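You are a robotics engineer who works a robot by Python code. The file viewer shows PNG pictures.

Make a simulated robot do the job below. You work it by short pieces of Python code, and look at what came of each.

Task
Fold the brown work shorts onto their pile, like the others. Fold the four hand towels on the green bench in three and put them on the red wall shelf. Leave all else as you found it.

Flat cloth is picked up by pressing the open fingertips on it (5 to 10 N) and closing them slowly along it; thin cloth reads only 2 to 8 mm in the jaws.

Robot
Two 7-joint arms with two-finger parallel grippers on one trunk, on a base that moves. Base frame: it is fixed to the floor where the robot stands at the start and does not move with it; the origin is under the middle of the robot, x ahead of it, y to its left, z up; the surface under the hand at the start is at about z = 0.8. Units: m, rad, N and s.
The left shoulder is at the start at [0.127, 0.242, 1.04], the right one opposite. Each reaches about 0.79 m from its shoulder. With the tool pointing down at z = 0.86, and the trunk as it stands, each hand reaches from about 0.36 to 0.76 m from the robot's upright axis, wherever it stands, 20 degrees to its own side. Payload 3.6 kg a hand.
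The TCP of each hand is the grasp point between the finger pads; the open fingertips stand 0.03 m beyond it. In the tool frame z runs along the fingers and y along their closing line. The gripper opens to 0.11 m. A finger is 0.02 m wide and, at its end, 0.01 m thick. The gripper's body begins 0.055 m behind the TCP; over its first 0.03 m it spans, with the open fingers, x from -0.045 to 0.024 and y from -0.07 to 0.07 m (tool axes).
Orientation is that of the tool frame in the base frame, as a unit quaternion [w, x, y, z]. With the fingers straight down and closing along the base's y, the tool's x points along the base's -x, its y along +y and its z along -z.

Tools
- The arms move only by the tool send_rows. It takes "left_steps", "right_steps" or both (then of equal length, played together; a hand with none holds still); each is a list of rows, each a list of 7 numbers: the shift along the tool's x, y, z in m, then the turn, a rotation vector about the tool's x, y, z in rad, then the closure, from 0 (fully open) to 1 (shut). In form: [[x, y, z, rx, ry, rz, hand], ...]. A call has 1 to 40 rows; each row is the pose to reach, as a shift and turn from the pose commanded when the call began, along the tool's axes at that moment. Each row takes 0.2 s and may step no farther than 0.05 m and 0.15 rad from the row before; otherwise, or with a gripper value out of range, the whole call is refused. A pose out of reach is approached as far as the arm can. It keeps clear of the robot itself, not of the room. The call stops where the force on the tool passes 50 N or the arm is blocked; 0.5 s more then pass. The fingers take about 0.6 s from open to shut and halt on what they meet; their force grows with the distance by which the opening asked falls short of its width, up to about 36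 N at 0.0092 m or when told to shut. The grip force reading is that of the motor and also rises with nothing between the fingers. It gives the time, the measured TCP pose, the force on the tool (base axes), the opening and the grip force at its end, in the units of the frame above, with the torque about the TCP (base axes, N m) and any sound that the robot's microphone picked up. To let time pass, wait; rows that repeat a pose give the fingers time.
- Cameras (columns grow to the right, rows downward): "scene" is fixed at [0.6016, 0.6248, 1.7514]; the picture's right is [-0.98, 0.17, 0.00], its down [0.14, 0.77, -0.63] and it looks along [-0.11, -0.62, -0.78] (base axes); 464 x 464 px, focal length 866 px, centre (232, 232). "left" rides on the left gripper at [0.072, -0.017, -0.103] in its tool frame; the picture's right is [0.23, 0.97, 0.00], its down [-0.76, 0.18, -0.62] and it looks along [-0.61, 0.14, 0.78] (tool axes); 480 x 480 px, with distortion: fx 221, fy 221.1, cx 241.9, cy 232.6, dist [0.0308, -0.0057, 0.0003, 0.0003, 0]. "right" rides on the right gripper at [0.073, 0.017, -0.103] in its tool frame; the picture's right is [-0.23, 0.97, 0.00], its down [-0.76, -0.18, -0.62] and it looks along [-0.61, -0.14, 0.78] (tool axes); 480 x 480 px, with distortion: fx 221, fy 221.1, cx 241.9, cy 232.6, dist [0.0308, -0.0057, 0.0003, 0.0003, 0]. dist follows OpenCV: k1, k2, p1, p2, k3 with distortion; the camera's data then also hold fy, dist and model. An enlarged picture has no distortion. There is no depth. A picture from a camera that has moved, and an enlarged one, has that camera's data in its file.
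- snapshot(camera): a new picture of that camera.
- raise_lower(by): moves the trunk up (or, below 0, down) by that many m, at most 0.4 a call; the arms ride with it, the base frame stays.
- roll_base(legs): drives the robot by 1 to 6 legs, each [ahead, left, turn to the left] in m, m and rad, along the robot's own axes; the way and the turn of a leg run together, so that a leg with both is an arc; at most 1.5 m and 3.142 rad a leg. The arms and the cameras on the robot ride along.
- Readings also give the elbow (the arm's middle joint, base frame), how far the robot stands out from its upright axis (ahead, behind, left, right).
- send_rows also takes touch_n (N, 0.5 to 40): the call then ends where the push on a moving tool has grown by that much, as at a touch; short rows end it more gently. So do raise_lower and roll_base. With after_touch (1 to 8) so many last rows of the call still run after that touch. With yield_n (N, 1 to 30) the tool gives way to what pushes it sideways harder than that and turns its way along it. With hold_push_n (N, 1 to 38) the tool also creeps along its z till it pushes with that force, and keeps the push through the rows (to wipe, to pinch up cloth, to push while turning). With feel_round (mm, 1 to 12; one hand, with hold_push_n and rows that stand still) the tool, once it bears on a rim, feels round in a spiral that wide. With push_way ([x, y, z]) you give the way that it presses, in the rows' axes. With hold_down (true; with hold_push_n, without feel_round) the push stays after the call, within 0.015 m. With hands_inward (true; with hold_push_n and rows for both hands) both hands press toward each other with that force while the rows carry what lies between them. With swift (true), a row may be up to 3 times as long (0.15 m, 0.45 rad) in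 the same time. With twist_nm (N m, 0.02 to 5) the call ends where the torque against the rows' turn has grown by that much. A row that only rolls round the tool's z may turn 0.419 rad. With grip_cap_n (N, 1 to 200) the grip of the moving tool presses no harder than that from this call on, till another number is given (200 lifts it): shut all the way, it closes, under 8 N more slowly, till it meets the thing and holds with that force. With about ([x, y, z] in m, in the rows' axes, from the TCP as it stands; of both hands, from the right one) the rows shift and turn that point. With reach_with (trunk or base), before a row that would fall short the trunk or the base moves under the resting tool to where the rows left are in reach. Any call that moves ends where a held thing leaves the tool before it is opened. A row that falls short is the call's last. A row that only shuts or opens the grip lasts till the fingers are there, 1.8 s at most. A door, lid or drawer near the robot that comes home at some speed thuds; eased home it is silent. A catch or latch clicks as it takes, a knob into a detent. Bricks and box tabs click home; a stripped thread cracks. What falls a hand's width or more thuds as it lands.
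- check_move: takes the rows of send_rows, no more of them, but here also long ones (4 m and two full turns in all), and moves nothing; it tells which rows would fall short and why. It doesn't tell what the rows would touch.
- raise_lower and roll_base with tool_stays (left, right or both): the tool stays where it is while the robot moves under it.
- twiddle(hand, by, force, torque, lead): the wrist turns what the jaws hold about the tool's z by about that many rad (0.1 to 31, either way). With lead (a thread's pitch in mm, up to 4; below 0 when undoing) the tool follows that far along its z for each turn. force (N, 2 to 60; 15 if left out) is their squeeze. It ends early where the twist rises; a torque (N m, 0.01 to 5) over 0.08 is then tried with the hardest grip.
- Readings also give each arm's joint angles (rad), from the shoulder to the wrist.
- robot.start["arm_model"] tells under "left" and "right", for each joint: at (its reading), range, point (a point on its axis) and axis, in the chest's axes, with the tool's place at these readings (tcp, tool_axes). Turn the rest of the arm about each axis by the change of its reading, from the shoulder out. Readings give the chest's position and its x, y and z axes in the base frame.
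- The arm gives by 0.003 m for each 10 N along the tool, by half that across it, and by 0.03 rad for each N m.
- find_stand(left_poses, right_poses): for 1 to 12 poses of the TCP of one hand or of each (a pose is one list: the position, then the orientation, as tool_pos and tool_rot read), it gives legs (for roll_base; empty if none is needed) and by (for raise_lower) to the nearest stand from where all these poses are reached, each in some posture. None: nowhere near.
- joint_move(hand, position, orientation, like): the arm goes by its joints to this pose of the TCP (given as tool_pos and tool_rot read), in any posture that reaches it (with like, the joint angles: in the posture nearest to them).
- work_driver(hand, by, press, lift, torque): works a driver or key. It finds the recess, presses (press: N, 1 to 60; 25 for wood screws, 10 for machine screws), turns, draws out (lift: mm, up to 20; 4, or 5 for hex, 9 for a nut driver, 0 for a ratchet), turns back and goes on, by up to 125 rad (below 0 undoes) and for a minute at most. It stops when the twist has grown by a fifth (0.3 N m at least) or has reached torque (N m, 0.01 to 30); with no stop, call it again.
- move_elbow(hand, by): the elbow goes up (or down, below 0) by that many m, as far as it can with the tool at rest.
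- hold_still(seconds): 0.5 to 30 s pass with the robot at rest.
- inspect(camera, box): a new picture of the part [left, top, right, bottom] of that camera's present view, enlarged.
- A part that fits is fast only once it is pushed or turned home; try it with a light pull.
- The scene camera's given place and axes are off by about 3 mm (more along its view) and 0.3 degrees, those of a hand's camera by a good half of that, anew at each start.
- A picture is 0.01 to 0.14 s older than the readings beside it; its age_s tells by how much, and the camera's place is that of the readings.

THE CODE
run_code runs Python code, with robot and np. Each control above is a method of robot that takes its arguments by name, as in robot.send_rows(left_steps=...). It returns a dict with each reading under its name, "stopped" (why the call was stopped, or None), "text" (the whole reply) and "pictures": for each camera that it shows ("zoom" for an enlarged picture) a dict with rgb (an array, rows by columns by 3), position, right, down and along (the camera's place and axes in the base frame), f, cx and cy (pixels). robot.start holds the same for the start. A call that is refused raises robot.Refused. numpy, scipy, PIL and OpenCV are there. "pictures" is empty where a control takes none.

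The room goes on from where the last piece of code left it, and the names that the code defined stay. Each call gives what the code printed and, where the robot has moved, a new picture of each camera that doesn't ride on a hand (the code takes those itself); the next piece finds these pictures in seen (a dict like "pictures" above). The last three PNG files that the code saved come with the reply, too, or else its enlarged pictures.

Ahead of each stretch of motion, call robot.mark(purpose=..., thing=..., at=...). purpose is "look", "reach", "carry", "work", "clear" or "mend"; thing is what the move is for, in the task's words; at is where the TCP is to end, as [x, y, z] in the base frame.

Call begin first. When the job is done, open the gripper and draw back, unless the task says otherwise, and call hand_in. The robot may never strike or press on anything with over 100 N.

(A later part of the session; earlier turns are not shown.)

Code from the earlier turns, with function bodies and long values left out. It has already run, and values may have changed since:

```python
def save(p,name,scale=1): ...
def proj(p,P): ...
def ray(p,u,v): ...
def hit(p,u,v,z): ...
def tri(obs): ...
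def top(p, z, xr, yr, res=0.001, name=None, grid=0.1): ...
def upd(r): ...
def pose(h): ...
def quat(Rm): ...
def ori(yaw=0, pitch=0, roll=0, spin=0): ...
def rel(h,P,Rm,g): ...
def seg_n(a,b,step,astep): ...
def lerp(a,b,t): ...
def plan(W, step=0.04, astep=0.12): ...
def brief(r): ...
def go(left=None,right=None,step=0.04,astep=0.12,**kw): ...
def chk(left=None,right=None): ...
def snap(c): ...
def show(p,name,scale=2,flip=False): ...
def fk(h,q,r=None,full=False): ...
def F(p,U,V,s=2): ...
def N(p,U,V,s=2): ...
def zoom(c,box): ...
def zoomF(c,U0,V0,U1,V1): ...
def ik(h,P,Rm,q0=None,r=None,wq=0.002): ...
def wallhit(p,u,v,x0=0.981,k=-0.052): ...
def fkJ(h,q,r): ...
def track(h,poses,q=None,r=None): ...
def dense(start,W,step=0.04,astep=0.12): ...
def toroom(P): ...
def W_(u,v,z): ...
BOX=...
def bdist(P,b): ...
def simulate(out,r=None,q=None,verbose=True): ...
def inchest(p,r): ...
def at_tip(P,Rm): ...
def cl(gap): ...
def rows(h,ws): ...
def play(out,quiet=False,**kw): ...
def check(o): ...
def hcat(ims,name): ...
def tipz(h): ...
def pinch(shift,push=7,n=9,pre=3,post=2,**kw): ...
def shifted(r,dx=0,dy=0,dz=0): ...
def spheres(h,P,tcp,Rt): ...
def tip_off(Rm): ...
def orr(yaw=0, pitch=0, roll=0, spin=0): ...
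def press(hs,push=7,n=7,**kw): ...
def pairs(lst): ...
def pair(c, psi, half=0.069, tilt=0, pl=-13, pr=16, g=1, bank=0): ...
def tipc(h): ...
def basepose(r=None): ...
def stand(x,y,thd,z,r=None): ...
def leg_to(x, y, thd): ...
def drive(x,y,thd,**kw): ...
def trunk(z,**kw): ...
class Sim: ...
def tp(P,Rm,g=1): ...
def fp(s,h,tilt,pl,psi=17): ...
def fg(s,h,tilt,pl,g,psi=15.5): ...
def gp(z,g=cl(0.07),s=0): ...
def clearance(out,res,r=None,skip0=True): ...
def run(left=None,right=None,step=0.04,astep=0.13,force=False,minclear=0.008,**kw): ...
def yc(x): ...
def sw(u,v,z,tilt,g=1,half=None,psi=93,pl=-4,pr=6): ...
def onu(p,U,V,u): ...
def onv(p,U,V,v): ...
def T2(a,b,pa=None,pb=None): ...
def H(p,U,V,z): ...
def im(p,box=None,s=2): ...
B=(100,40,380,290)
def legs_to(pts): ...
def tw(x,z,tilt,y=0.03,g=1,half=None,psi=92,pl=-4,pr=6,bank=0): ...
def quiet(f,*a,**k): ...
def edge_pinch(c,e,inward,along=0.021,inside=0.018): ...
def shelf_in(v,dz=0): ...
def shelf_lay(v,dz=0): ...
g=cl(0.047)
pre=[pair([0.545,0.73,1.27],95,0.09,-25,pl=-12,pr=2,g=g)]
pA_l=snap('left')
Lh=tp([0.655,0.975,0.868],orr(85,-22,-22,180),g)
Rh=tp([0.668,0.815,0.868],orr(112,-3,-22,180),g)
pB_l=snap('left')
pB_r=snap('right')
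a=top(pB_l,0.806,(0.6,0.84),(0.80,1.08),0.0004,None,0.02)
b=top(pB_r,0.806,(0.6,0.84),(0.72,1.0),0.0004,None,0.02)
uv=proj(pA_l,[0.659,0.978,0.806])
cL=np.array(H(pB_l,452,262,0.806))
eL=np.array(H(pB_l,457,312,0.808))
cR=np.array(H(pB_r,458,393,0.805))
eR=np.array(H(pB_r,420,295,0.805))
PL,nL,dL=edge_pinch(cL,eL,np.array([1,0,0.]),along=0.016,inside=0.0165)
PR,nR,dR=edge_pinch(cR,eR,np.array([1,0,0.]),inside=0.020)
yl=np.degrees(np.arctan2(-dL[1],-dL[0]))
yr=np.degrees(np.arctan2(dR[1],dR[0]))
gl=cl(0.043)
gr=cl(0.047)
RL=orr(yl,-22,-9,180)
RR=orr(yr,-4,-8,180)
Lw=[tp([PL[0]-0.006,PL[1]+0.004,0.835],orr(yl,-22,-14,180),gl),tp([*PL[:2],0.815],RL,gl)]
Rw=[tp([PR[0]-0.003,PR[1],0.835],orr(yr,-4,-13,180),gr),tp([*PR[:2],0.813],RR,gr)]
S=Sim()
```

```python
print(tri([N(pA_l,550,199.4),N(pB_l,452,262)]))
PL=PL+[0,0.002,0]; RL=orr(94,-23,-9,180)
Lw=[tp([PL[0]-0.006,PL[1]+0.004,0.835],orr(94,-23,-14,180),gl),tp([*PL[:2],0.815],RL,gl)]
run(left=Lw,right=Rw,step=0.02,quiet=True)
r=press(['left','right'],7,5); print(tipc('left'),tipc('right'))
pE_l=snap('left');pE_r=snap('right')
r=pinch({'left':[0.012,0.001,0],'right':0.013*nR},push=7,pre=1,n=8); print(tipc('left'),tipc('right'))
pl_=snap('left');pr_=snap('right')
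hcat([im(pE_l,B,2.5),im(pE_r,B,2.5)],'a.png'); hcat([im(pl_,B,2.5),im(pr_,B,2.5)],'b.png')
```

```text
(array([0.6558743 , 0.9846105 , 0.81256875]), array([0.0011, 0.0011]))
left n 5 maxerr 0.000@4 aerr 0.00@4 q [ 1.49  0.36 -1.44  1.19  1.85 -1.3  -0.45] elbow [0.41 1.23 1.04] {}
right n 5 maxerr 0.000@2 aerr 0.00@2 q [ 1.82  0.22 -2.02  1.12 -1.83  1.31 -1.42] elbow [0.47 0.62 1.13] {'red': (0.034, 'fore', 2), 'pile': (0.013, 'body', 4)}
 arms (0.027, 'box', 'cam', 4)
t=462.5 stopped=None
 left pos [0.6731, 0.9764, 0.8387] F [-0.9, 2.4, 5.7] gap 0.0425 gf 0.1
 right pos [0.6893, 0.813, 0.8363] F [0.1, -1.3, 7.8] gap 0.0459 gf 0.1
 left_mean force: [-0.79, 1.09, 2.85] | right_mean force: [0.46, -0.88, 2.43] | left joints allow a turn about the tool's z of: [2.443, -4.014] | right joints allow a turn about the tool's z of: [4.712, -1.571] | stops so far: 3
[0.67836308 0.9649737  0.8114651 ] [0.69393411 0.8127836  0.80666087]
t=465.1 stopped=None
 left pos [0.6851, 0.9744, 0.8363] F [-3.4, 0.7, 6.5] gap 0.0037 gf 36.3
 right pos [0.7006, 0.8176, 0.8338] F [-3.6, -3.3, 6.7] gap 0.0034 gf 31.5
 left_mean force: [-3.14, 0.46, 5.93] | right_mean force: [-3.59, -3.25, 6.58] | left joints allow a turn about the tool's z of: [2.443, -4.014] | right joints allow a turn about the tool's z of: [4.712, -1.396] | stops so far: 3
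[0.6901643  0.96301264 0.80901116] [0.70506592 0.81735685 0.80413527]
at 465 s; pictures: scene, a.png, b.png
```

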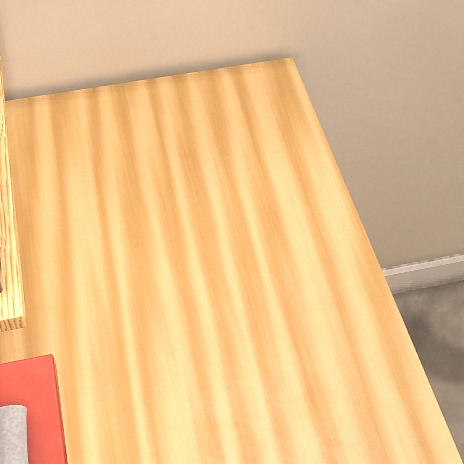

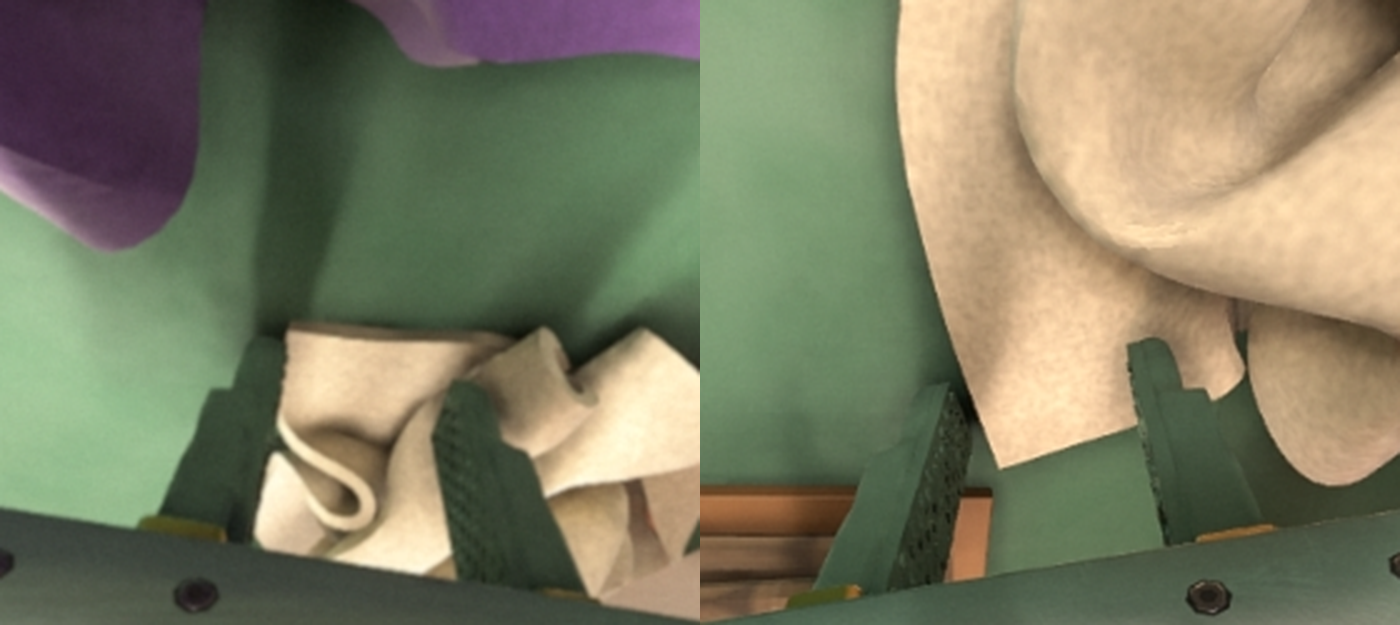

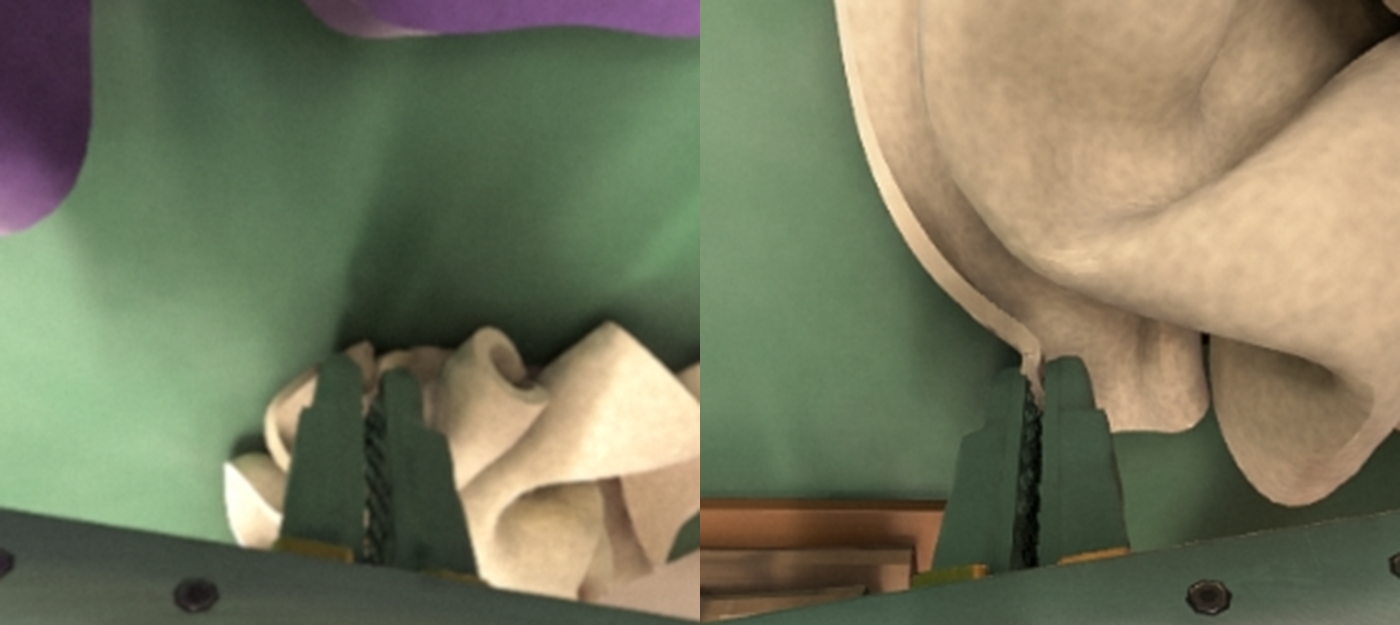

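```python
robot.mark(purpose='carry',thing='cream hand towel to the free table top, to spread it',at=[0.645,0.03,1.31])
lw=[tp([0.678,0.964,0.83],orr(94,-22,-14,180),1),tp([0.625,0.972,0.885],orr(94,-17,-22,180),1)]
rw=[tp([0.69,0.815,0.83],orr(110,-3,-14,180),1),tp([0.632,0.807,0.885],orr(100,-1,-22,180),1)]
r=run(left=lw,right=rw,step=0.02)
pl_=snap('left');pr_=snap('right')
show(pl_,'l.png');show(pr_,'r.png')
```

```text
left n 7 maxerr 0.000@0 aerr 0.00@2 q [ 1.62  0.54 -1.52  1.75  1.56 -1.37  0.04] elbow [0.4  1.28 1.09] {}
right n 7 maxerr 0.000@0 aerr 0.00@0 q [ 2.03  0.47 -2.02  1.77 -2.15  1.27 -0.66] elbow [0.44 0.55 1.19] {'red': (0.039, 'fore', 1), 'pile': (0.016, 'body', 0)}
 arms (0.021, 'box', 'cam', 0)
t=467.0 stopped=None
 left pos [0.6147, 0.9805, 0.9086] F [-0.1, -0.3, 0.4] gap 0.0037 gf 36.1
 right pos [0.6215, 0.8056, 0.9101] F [0.4, -0.5, 0.4] gap 0.0031 gf 30.7
 left joints allow a turn about the tool's z of: [2.967, -2.967] | right joints allow a turn about the tool's z of: [4.189, -2.443] | stops so far: 3
at 467 s; pictures: scene, l.png, r.png
```

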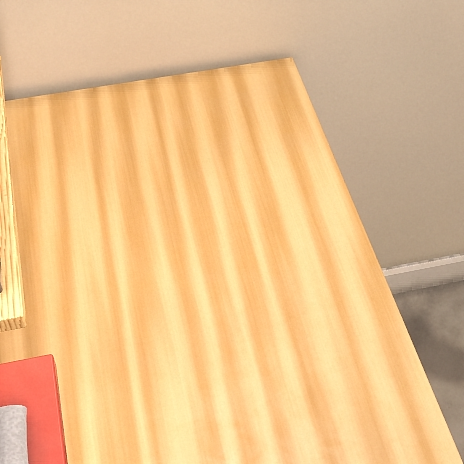

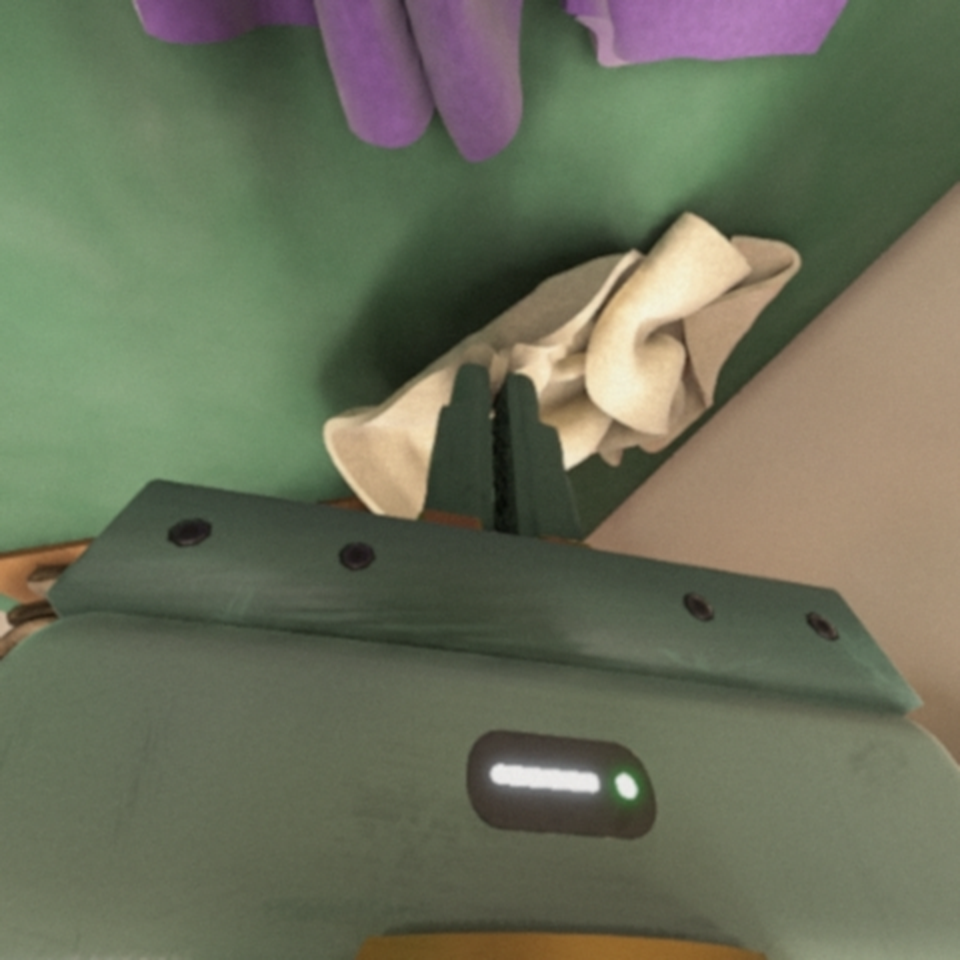

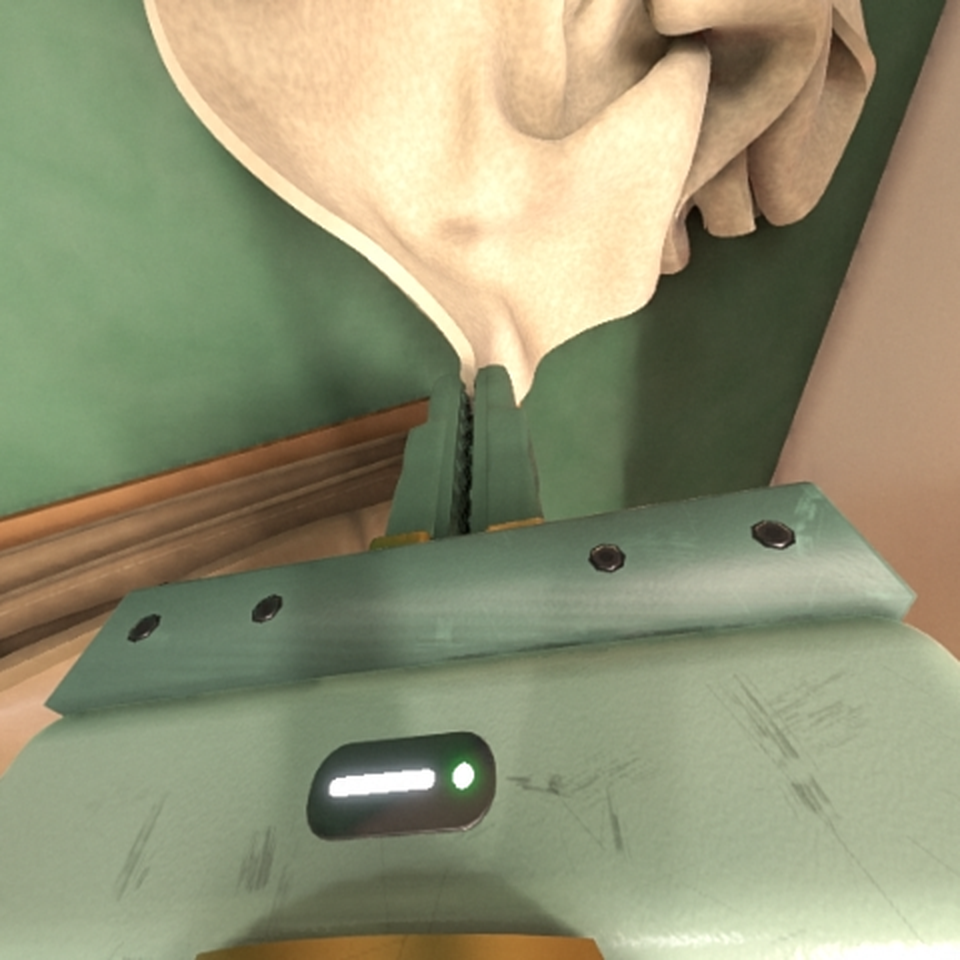

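```python
HALF=0.105
w=[pair([0.565,0.892,0.97],93,0.095,-22,pl=-9,pr=3),pair([0.535,0.895,1.06],93,0.102,-23,pl=-4,pr=6),pair([0.53,0.895,1.12],93,HALF,-25,pl=-4,pr=6)]
r=run(**pairs(w),step=0.025)
r=trunk(1.38); brief(r)
pl_=snap('left');pr_=snap('right')
show(pl_,'l.png');show(pr_,'r.png'); print(tipc('left'),tipc('right'))
```

```text
left n 12 maxerr 0.000@1 aerr 0.00@1 q [ 2.29  0.57 -1.5   1.98  2.31 -1.92  0.47] elbow [0.36 1.29 1.27] {}
right n 12 maxerr 0.000@5 aerr 0.00@5 q [ 2.51  0.68 -1.76  2.03 -1.83  1.64 -0.74] elbow [0.36 0.49 1.3 ] {}
 arms (0.032, 'box', 'cam', 0)
t=470.4 stopped=None
 left pos [0.5107, 1.0004, 1.1467] F [0.1, -0.5, -0.1] gap 0.0037 gf 35.8
 right pos [0.5221, 0.786, 1.1469] F [0.8, -0.9, 0.2] gap 0.0031 gf 30.6
 left joints allow a turn about the tool's z of: [4.014, -2.967] | right joints allow a turn about the tool's z of: [4.363, -2.269] | stops so far: 3
chest [0.0601, 0.8855, 1.3804] stopped None []
t=474.3 stopped=None
 left pos [0.5106, 1.0008, 1.3956] F [-0.1, -0.3, 0.1] gap 0.0037 gf 36.2
 right pos [0.5225, 0.7854, 1.3959] F [0.4, -0.7, 0.3] gap 0.0031 gf 30.9
 stops so far: 3
[0.52353896 0.9993887  1.36857054] [0.53491212 0.7891857  1.36885175]
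at 476 s; pictures: scene, l.png, r.png
```

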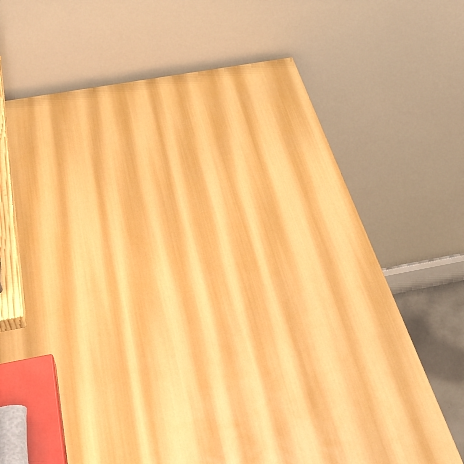

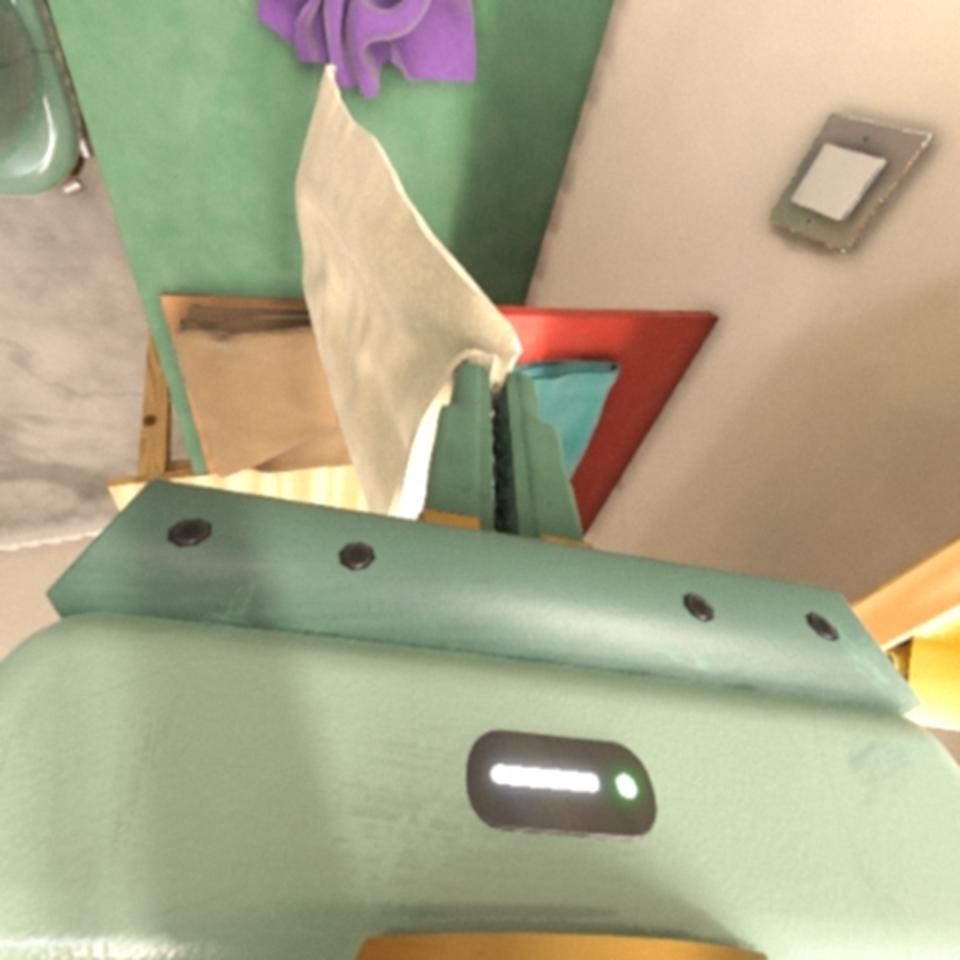

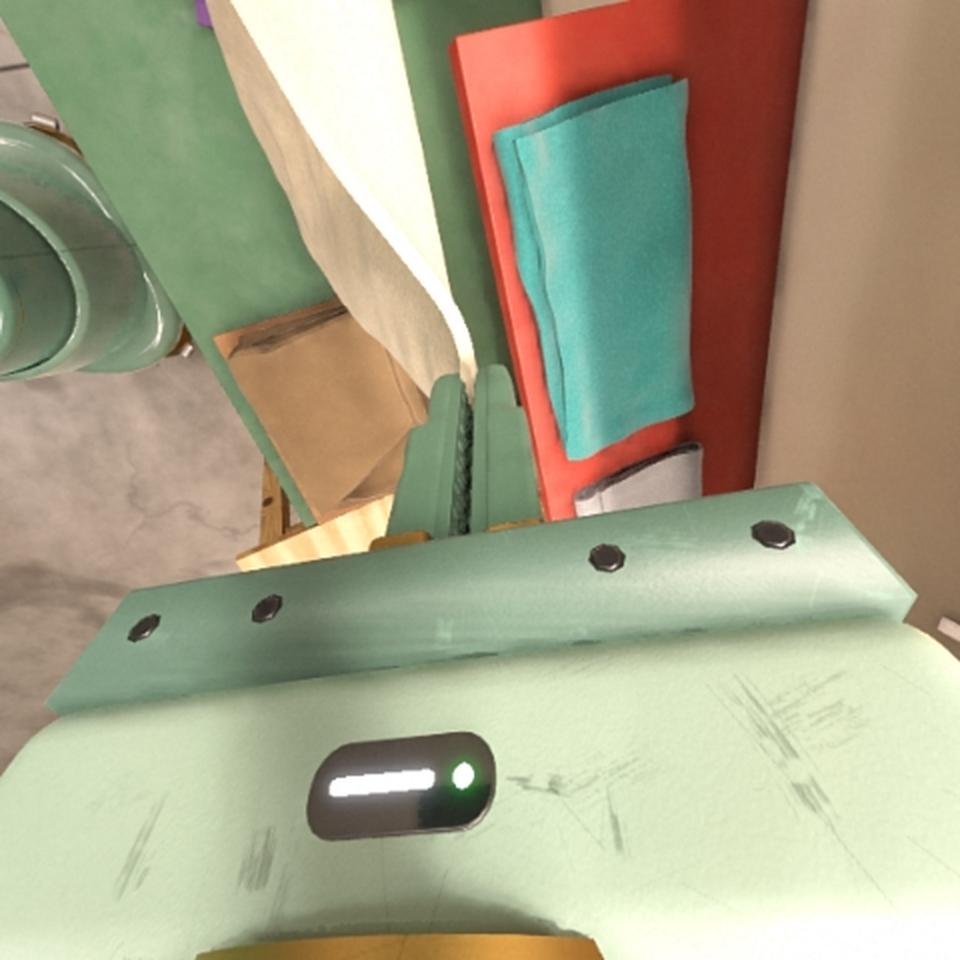

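```python
for z in (0.87,0.89,0.91,0.93): print(z,'BL',H(pl_,331,66,z),'BR(r)',H(pr_,355,315,z),H(pr_,305,240,z),'BR(l)',H(pl_,303,280,z),H(pl_,318,345,z))
z1=zoom('left',[130,20,280,270]); z2=zoom('right',[90,0,250,220]); hcat([im(z1,None,1.5),im(z2,None,1.5)],'a.png')
```

```text
0.87 BL [0.568, 1.038, 0.87] BR(r) [0.552, 0.747, 0.87] [0.524, 0.841, 0.87] BR(l) [0.543, 0.822, 0.87] [0.564, 0.73, 0.87]
0.89 BL [0.564, 1.039, 0.89] BR(r) [0.55, 0.75, 0.89] [0.523, 0.842, 0.89] BR(l) [0.54, 0.831, 0.89] [0.56, 0.742, 0.89]
0.91 BL [0.56, 1.04, 0.91] BR(r) [0.548, 0.753, 0.91] [0.521, 0.842, 0.91] BR(l) [0.537, 0.839, 0.91] [0.556, 0.753, 0.91]
0.93 BL [0.556, 1.042, 0.93] BR(r) [0.546, 0.756, 0.93] [0.52, 0.842, 0.93] BR(l) [0.534, 0.847, 0.93] [0.552, 0.765, 0.93]
at 477 s; pictures: a.png
```

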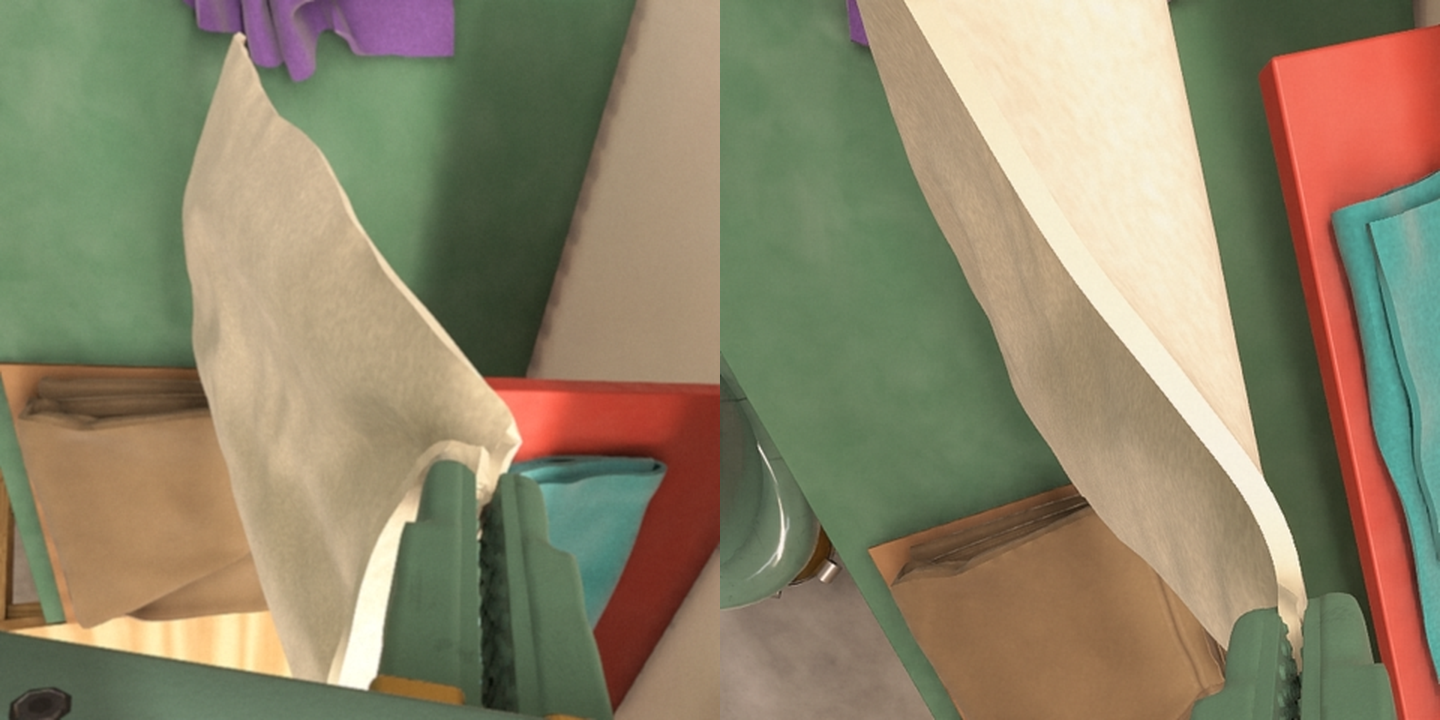

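```python
drive(0.01,0.135,3)
HALF=0.108
w=[tw(0.645,1.30,-42,y=0.025)]
r=run(**pairs(w),step=0.022)
S=Sim(); S.stand(z=1.13,stay=True)
```

```text
base [0.003 0.135] 2.1 z 1.3805 stopped None []
left n 10 maxerr 0.000@9 aerr 0.00@9 q [ 1.82  0.07 -1.64  1.19  1.57 -1.46  0.04] elbow [0.33 0.38 1.45] {}
right n 10 maxerr 0.000@9 aerr 0.00@9 q [ 1.91  0.78 -1.76  1.56 -2.15  1.18 -1.04] elbow [ 0.28 -0.3   1.45] {}
t=485.6 stopped=None
 left pos [0.621, 0.1334, 1.3229] F [-0.4, -1.1, 0.5] gap 0.0037 gf 36.1
 right pos [0.628, -0.0877, 1.3219] F [0.6, -0.5, 0.4] gap 0.0031 gf 30.9
 left joints allow a turn about the tool's z of: [2.967, -2.967] | right joints allow a turn about the tool's z of: [4.538, -2.094] | stops so far: 3
stand [0.   0.13 2.05 1.13] err 0.000 {'left': [0.62, 0.13, 1.32], 'right': [0.63, -0.09, 1.32]}
left n 1 maxerr 0.000@0 aerr 0.00@0 q [ 2.41 -0.08 -1.38  0.79  2.03 -1.94 -0.09] elbow [0.34 0.33 1.31] {}
right n 1 maxerr 0.000@0 aerr 0.00@0 q [ 2.55  0.65 -1.67  1.27 -1.97  1.73 -1.49] elbow [ 0.31 -0.26  1.31] {}
at 486 s; pictures: scene
```

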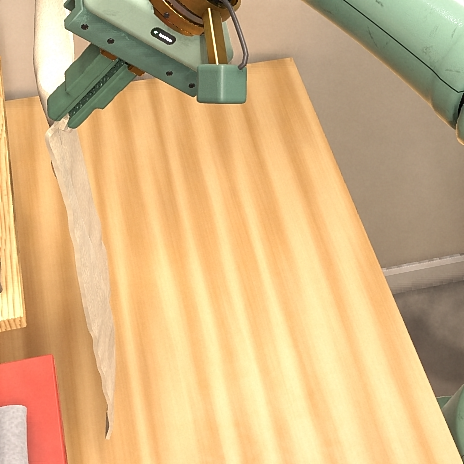

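```python
pl_=snap('left');pr_=snap('right');ps_=snap('scene')
show(pl_,'l.png');show(pr_,'r.png');show(ps_,'s.png'); print(tipc('left'),tipc('right'))
```

```text
[0.64110523 0.13206704 1.30067382] [ 0.64787352 -0.08381178  1.29976575]
at 489 s; pictures: l.png, r.png, s.png
```

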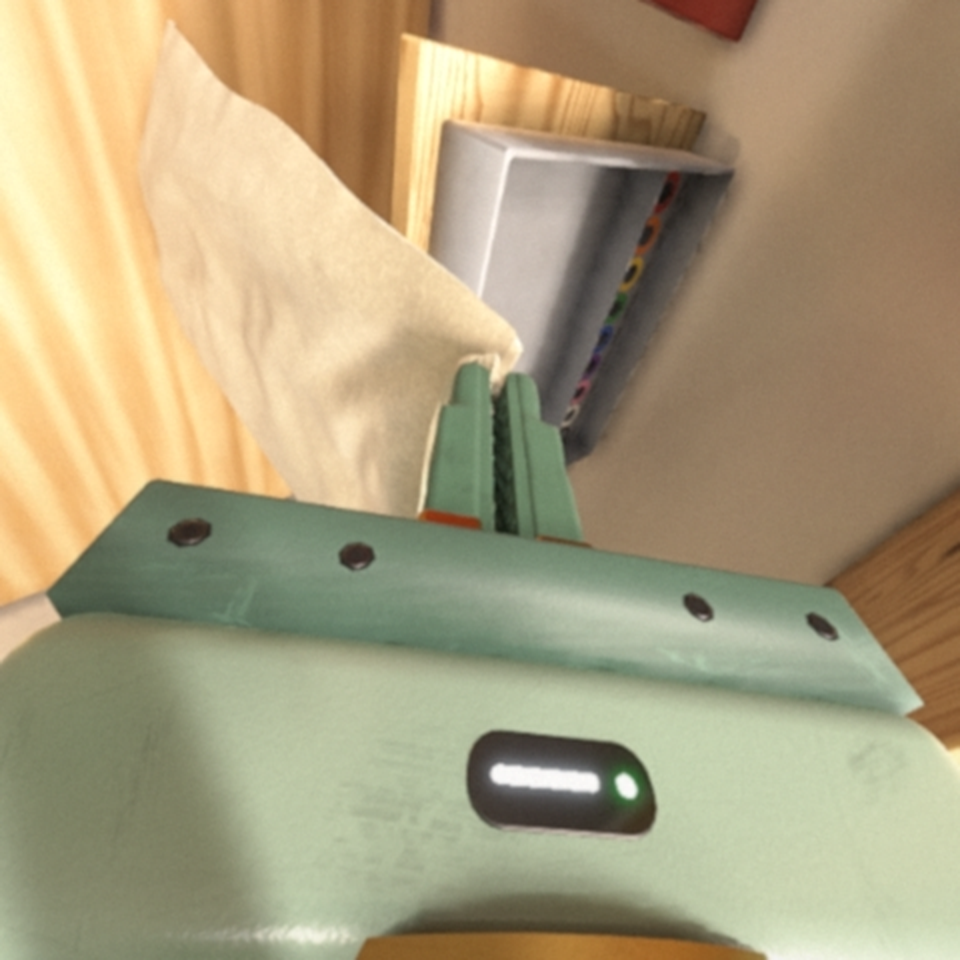

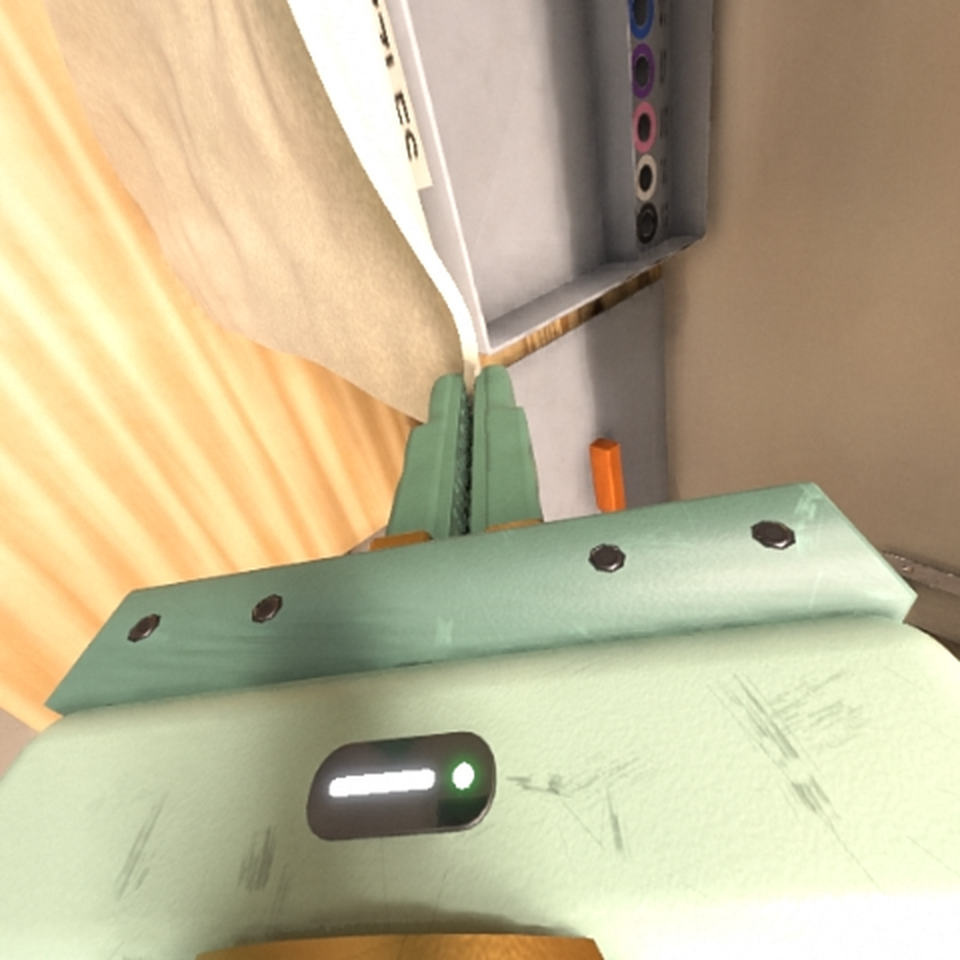

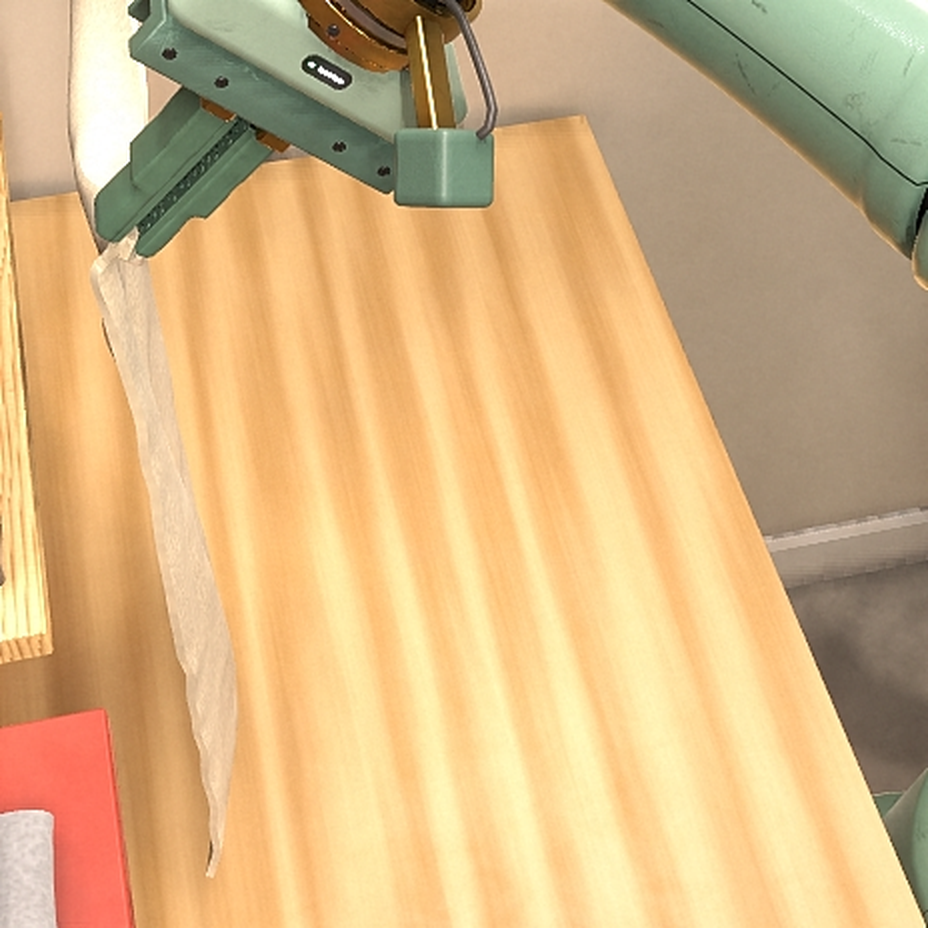

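```python
BL=tri([N(ps_,212,877),N(pl_,170,20)]); print('BL',BL,'BR',H(pr_,255,342,BL[0][2]),H(pr_,220,322,BL[0][2]))
assert BL[0][2]>0.812
robot.mark(purpose='work',thing='cream hand towel: spread it on the table',at=[0.335,0.025,0.985])
trunk(1.13,tool_stays='both')
zt=1.30-(BL[0][2]-0.803); print('touch at',zt)
k=dict(y=0.02)
r=run(**pairs([tw(0.645,zt+0.008,-41,**k),tw(0.615,zt-0.017,-36,**k),tw(0.555,zt-0.078,-25,**k)]),step=0.018)
ps_=snap('scene'); top(ps_,0.805,(0.3,0.75),(-0.22,0.25),0.0006,'m.png',0.05); print(tipc('left'),tipc('right'))
```

```text
BL (array([0.67408139, 0.18003325, 0.86332763]), array([0.0095, 0.0095])) BR [0.674, -0.109, 0.863] [0.651, -0.08, 0.863]
chest [0.077, 0.1372, 1.1306] stopped None []
touch at 1.2396723654811952
left n 11 maxerr 0.000@0 aerr 0.00@0 q [ 2.3   0.13 -1.5   1.38  2.3  -1.96  0.33] elbow [0.36 0.4  1.28] {}
right n 11 maxerr 0.000@10 aerr 0.00@6 q [ 2.46  0.88 -1.73  1.74 -1.91  1.82 -1.29] elbow [ 0.29 -0.32  1.26] {}
t=496.1 stopped=None
 left pos [0.5395, 0.1303, 1.1883] F [-0.1, -0.3, 0.5] gap 0.0037 gf 35.8
 right pos [0.5474, -0.0922, 1.1875] F [0.3, -0.4, 0.4] gap 0.0031 gf 31.1
 left joints allow a turn about the tool's z of: [3.84, -3.316] | right joints allow a turn about the tool's z of: [4.712, -1.745] | stops so far: 3
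[0.55230333 0.1286223  1.16122123] [ 0.55996082 -0.08862673  1.16049153]
at 497 s; pictures: scene, m.png
```

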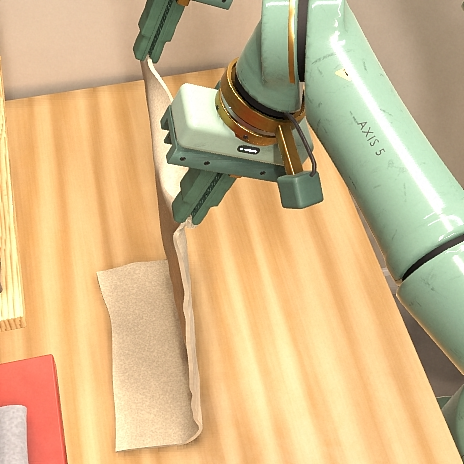

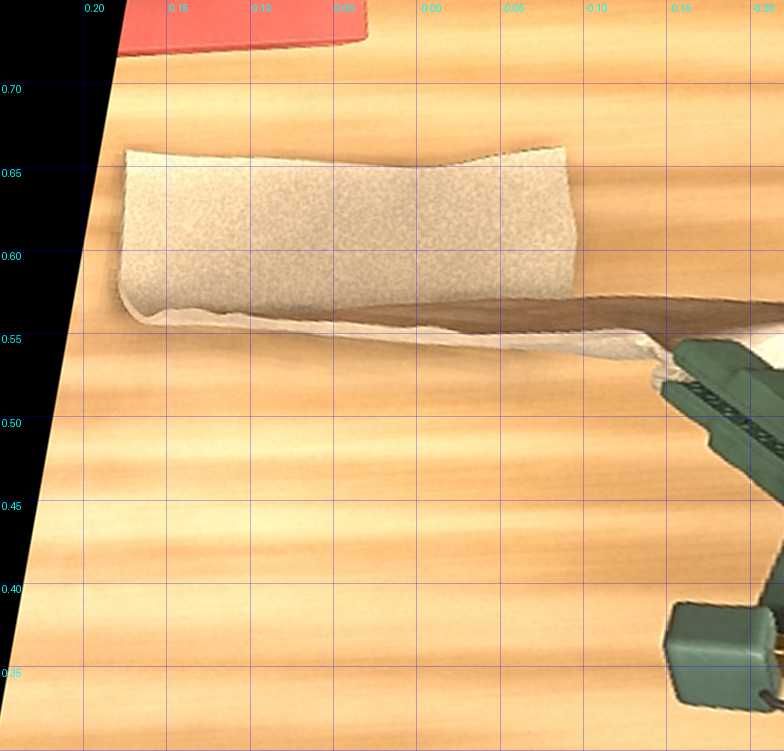

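```python
r=run(**pairs([tw(0.48,1.15,-18,y=0.036,psi=90.5),tw(0.435,1.135,-14,y=0.04,psi=90)]),step=0.018)
ps_=snap('scene'); top(ps_,0.805,(0.3,0.75),(-0.22,0.25),0.0006,'m.png',0.05); print(tipc('left'),tipc('right'))
```

```text
left n 8 maxerr 0.000@1 aerr 0.00@5 q [ 2.37  0.28 -1.5   1.76  2.57 -1.94  0.54] elbow [0.34 0.45 1.3 ] {}
right n 8 maxerr 0.000@7 aerr 0.00@7 q [ 2.52  0.97 -1.66  2.08 -1.78  1.99 -1.06] elbow [ 0.26 -0.34  1.26] {}
t=500.4 stopped=None
 left pos [0.4273, 0.1503, 1.1645] F [-0.1, -0.7, 0.2] gap 0.0034 gf 36.0
 right pos [0.4273, -0.0713, 1.1646] F [0.2, -0.8, 0.5] gap 0.0027 gf 29.9
 left joints allow a turn about the tool's z of: [4.189, -2.967] | right joints allow a turn about the tool's z of: [4.538, -1.92] | stops so far: 3
[0.43432282 0.14821766 1.13540801] [ 0.43442488 -0.06821022  1.13562261]
at 501 s; pictures: scene, m.png
```

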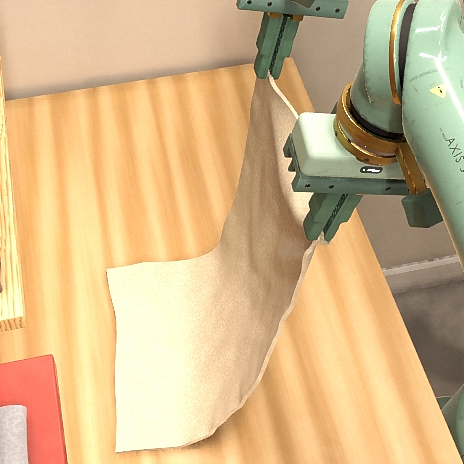

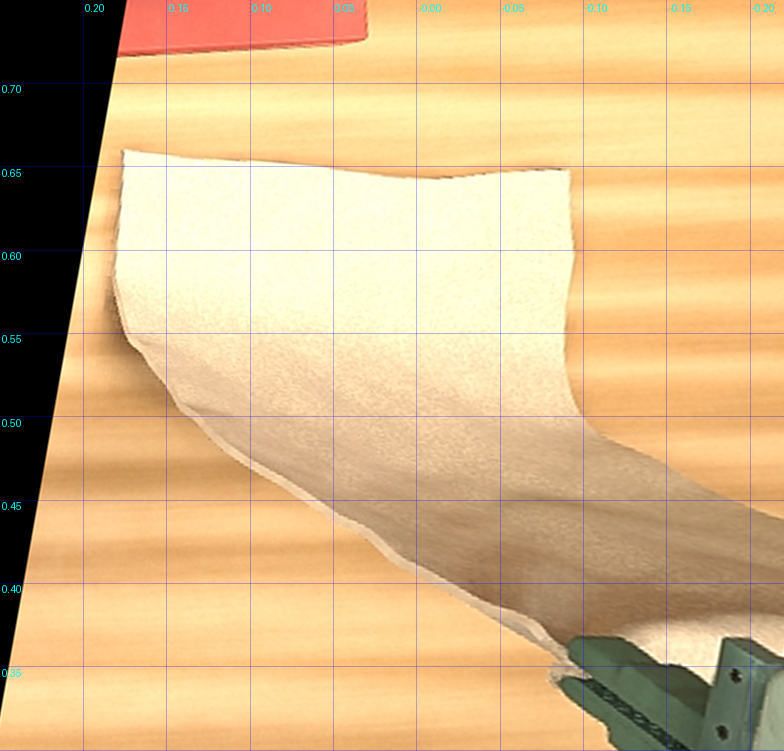

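```python
r=run(**pairs([tw(0.408,1.128,-11,y=0.042,psi=94),tw(0.39,1.05,-5,y=0.043,psi=91),tw(0.37,0.98,2,y=0.044,psi=90)]),step=0.018)
ps_=snap('scene'); top(ps_,0.805,(0.25,0.7),(-0.22,0.25),0.0006,'m.png',0.05); print(tipc('left'),tipc('right'))
```

```text
left n 12 maxerr 0.000@6 aerr 0.00@0 q [ 2.07  0.31 -1.61  2.03  2.39 -1.71  0.62] elbow [0.38 0.46 1.21] {}
right n 12 maxerr 0.000@1 aerr 0.00@0 q [ 2.2   1.07 -1.76  2.36 -1.79  1.77 -0.81] elbow [ 0.28 -0.36  1.19] {}
t=504.8 stopped=None
 left pos [0.3715, 0.1538, 1.01] F [-0.5, -0.1, 0.6] gap 0.0034 gf 36.1
 right pos [0.3711, -0.0664, 1.0099] F [0.2, -0.6, 0.4] gap 0.0027 gf 29.5
 left joints allow a turn about the tool's z of: [4.363, -3.142] | right joints allow a turn about the tool's z of: [3.84, -2.094] | stops so far: 3
[0.37056856 0.15176397 0.98008367] [ 0.37008357 -0.06309659  0.98009976]
at 505 s; pictures: scene, m.png
```

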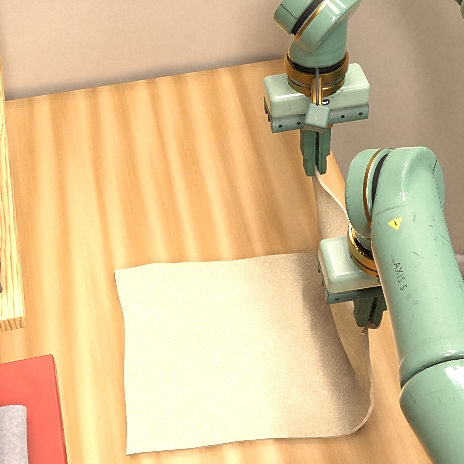

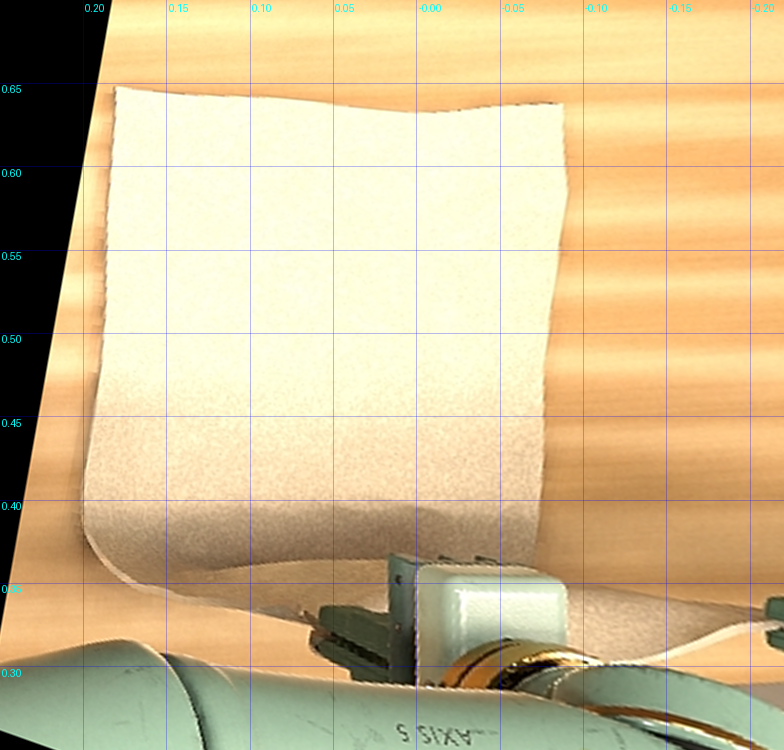

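```python
robot.mark(purpose='work',thing='cream hand towel: fold the first third over',at=[0.473,0.056,0.855])
HALF=0.109
r=run(**pairs([tw(0.353,0.955,6,y=0.052,psi=90),tw(0.353,0.939,10,y=0.058,psi=90),tw(0.381,0.92,17,y=0.06,psi=90),tw(0.43,0.87,27,y=0.058,psi=90),tw(0.454,0.83,35,y=0.056,psi=90)]),step=0.02)
pl_=snap('left');pr_=snap('right');ps_=snap('scene')
hcat([im(pl_,None,1.6),im(pr_,None,1.6)],'a.png')
top(ps_,0.805,(0.25,0.7),(-0.2,0.25),0.0006,'m.png',0.05); print(tipc('left'),tipc('right'))
```

```text
left n 12 maxerr 0.000@11 aerr 0.00@11 q [ 1.63  0.1  -1.75  1.09  2.74 -2.02  0.04] elbow [0.4  0.39 1.08] {}
right n 12 maxerr 0.000@11 aerr 0.00@11 q [ 1.79  0.62 -1.99  1.44 -1.57  1.86 -1.41] elbow [ 0.38 -0.25  1.12] {}
t=508.0 stopped=None
 left pos [0.4712, 0.1669, 0.8547] F [-0.3, 0.0, 0.3] gap 0.0034 gf 36.5
 right pos [0.4707, -0.0567, 0.854] F [0.3, -0.4, 0.3] gap 0.0027 gf 29.2
 left joints allow a turn about the tool's z of: [3.665, -2.967] | right joints allow a turn about the tool's z of: [4.363, -1.571] | stops so far: 3
[0.4540737  0.1648196  0.83015694] [ 0.45366022 -0.05358199  0.82950665]
at 508 s; pictures: scene, a.png, m.png
```

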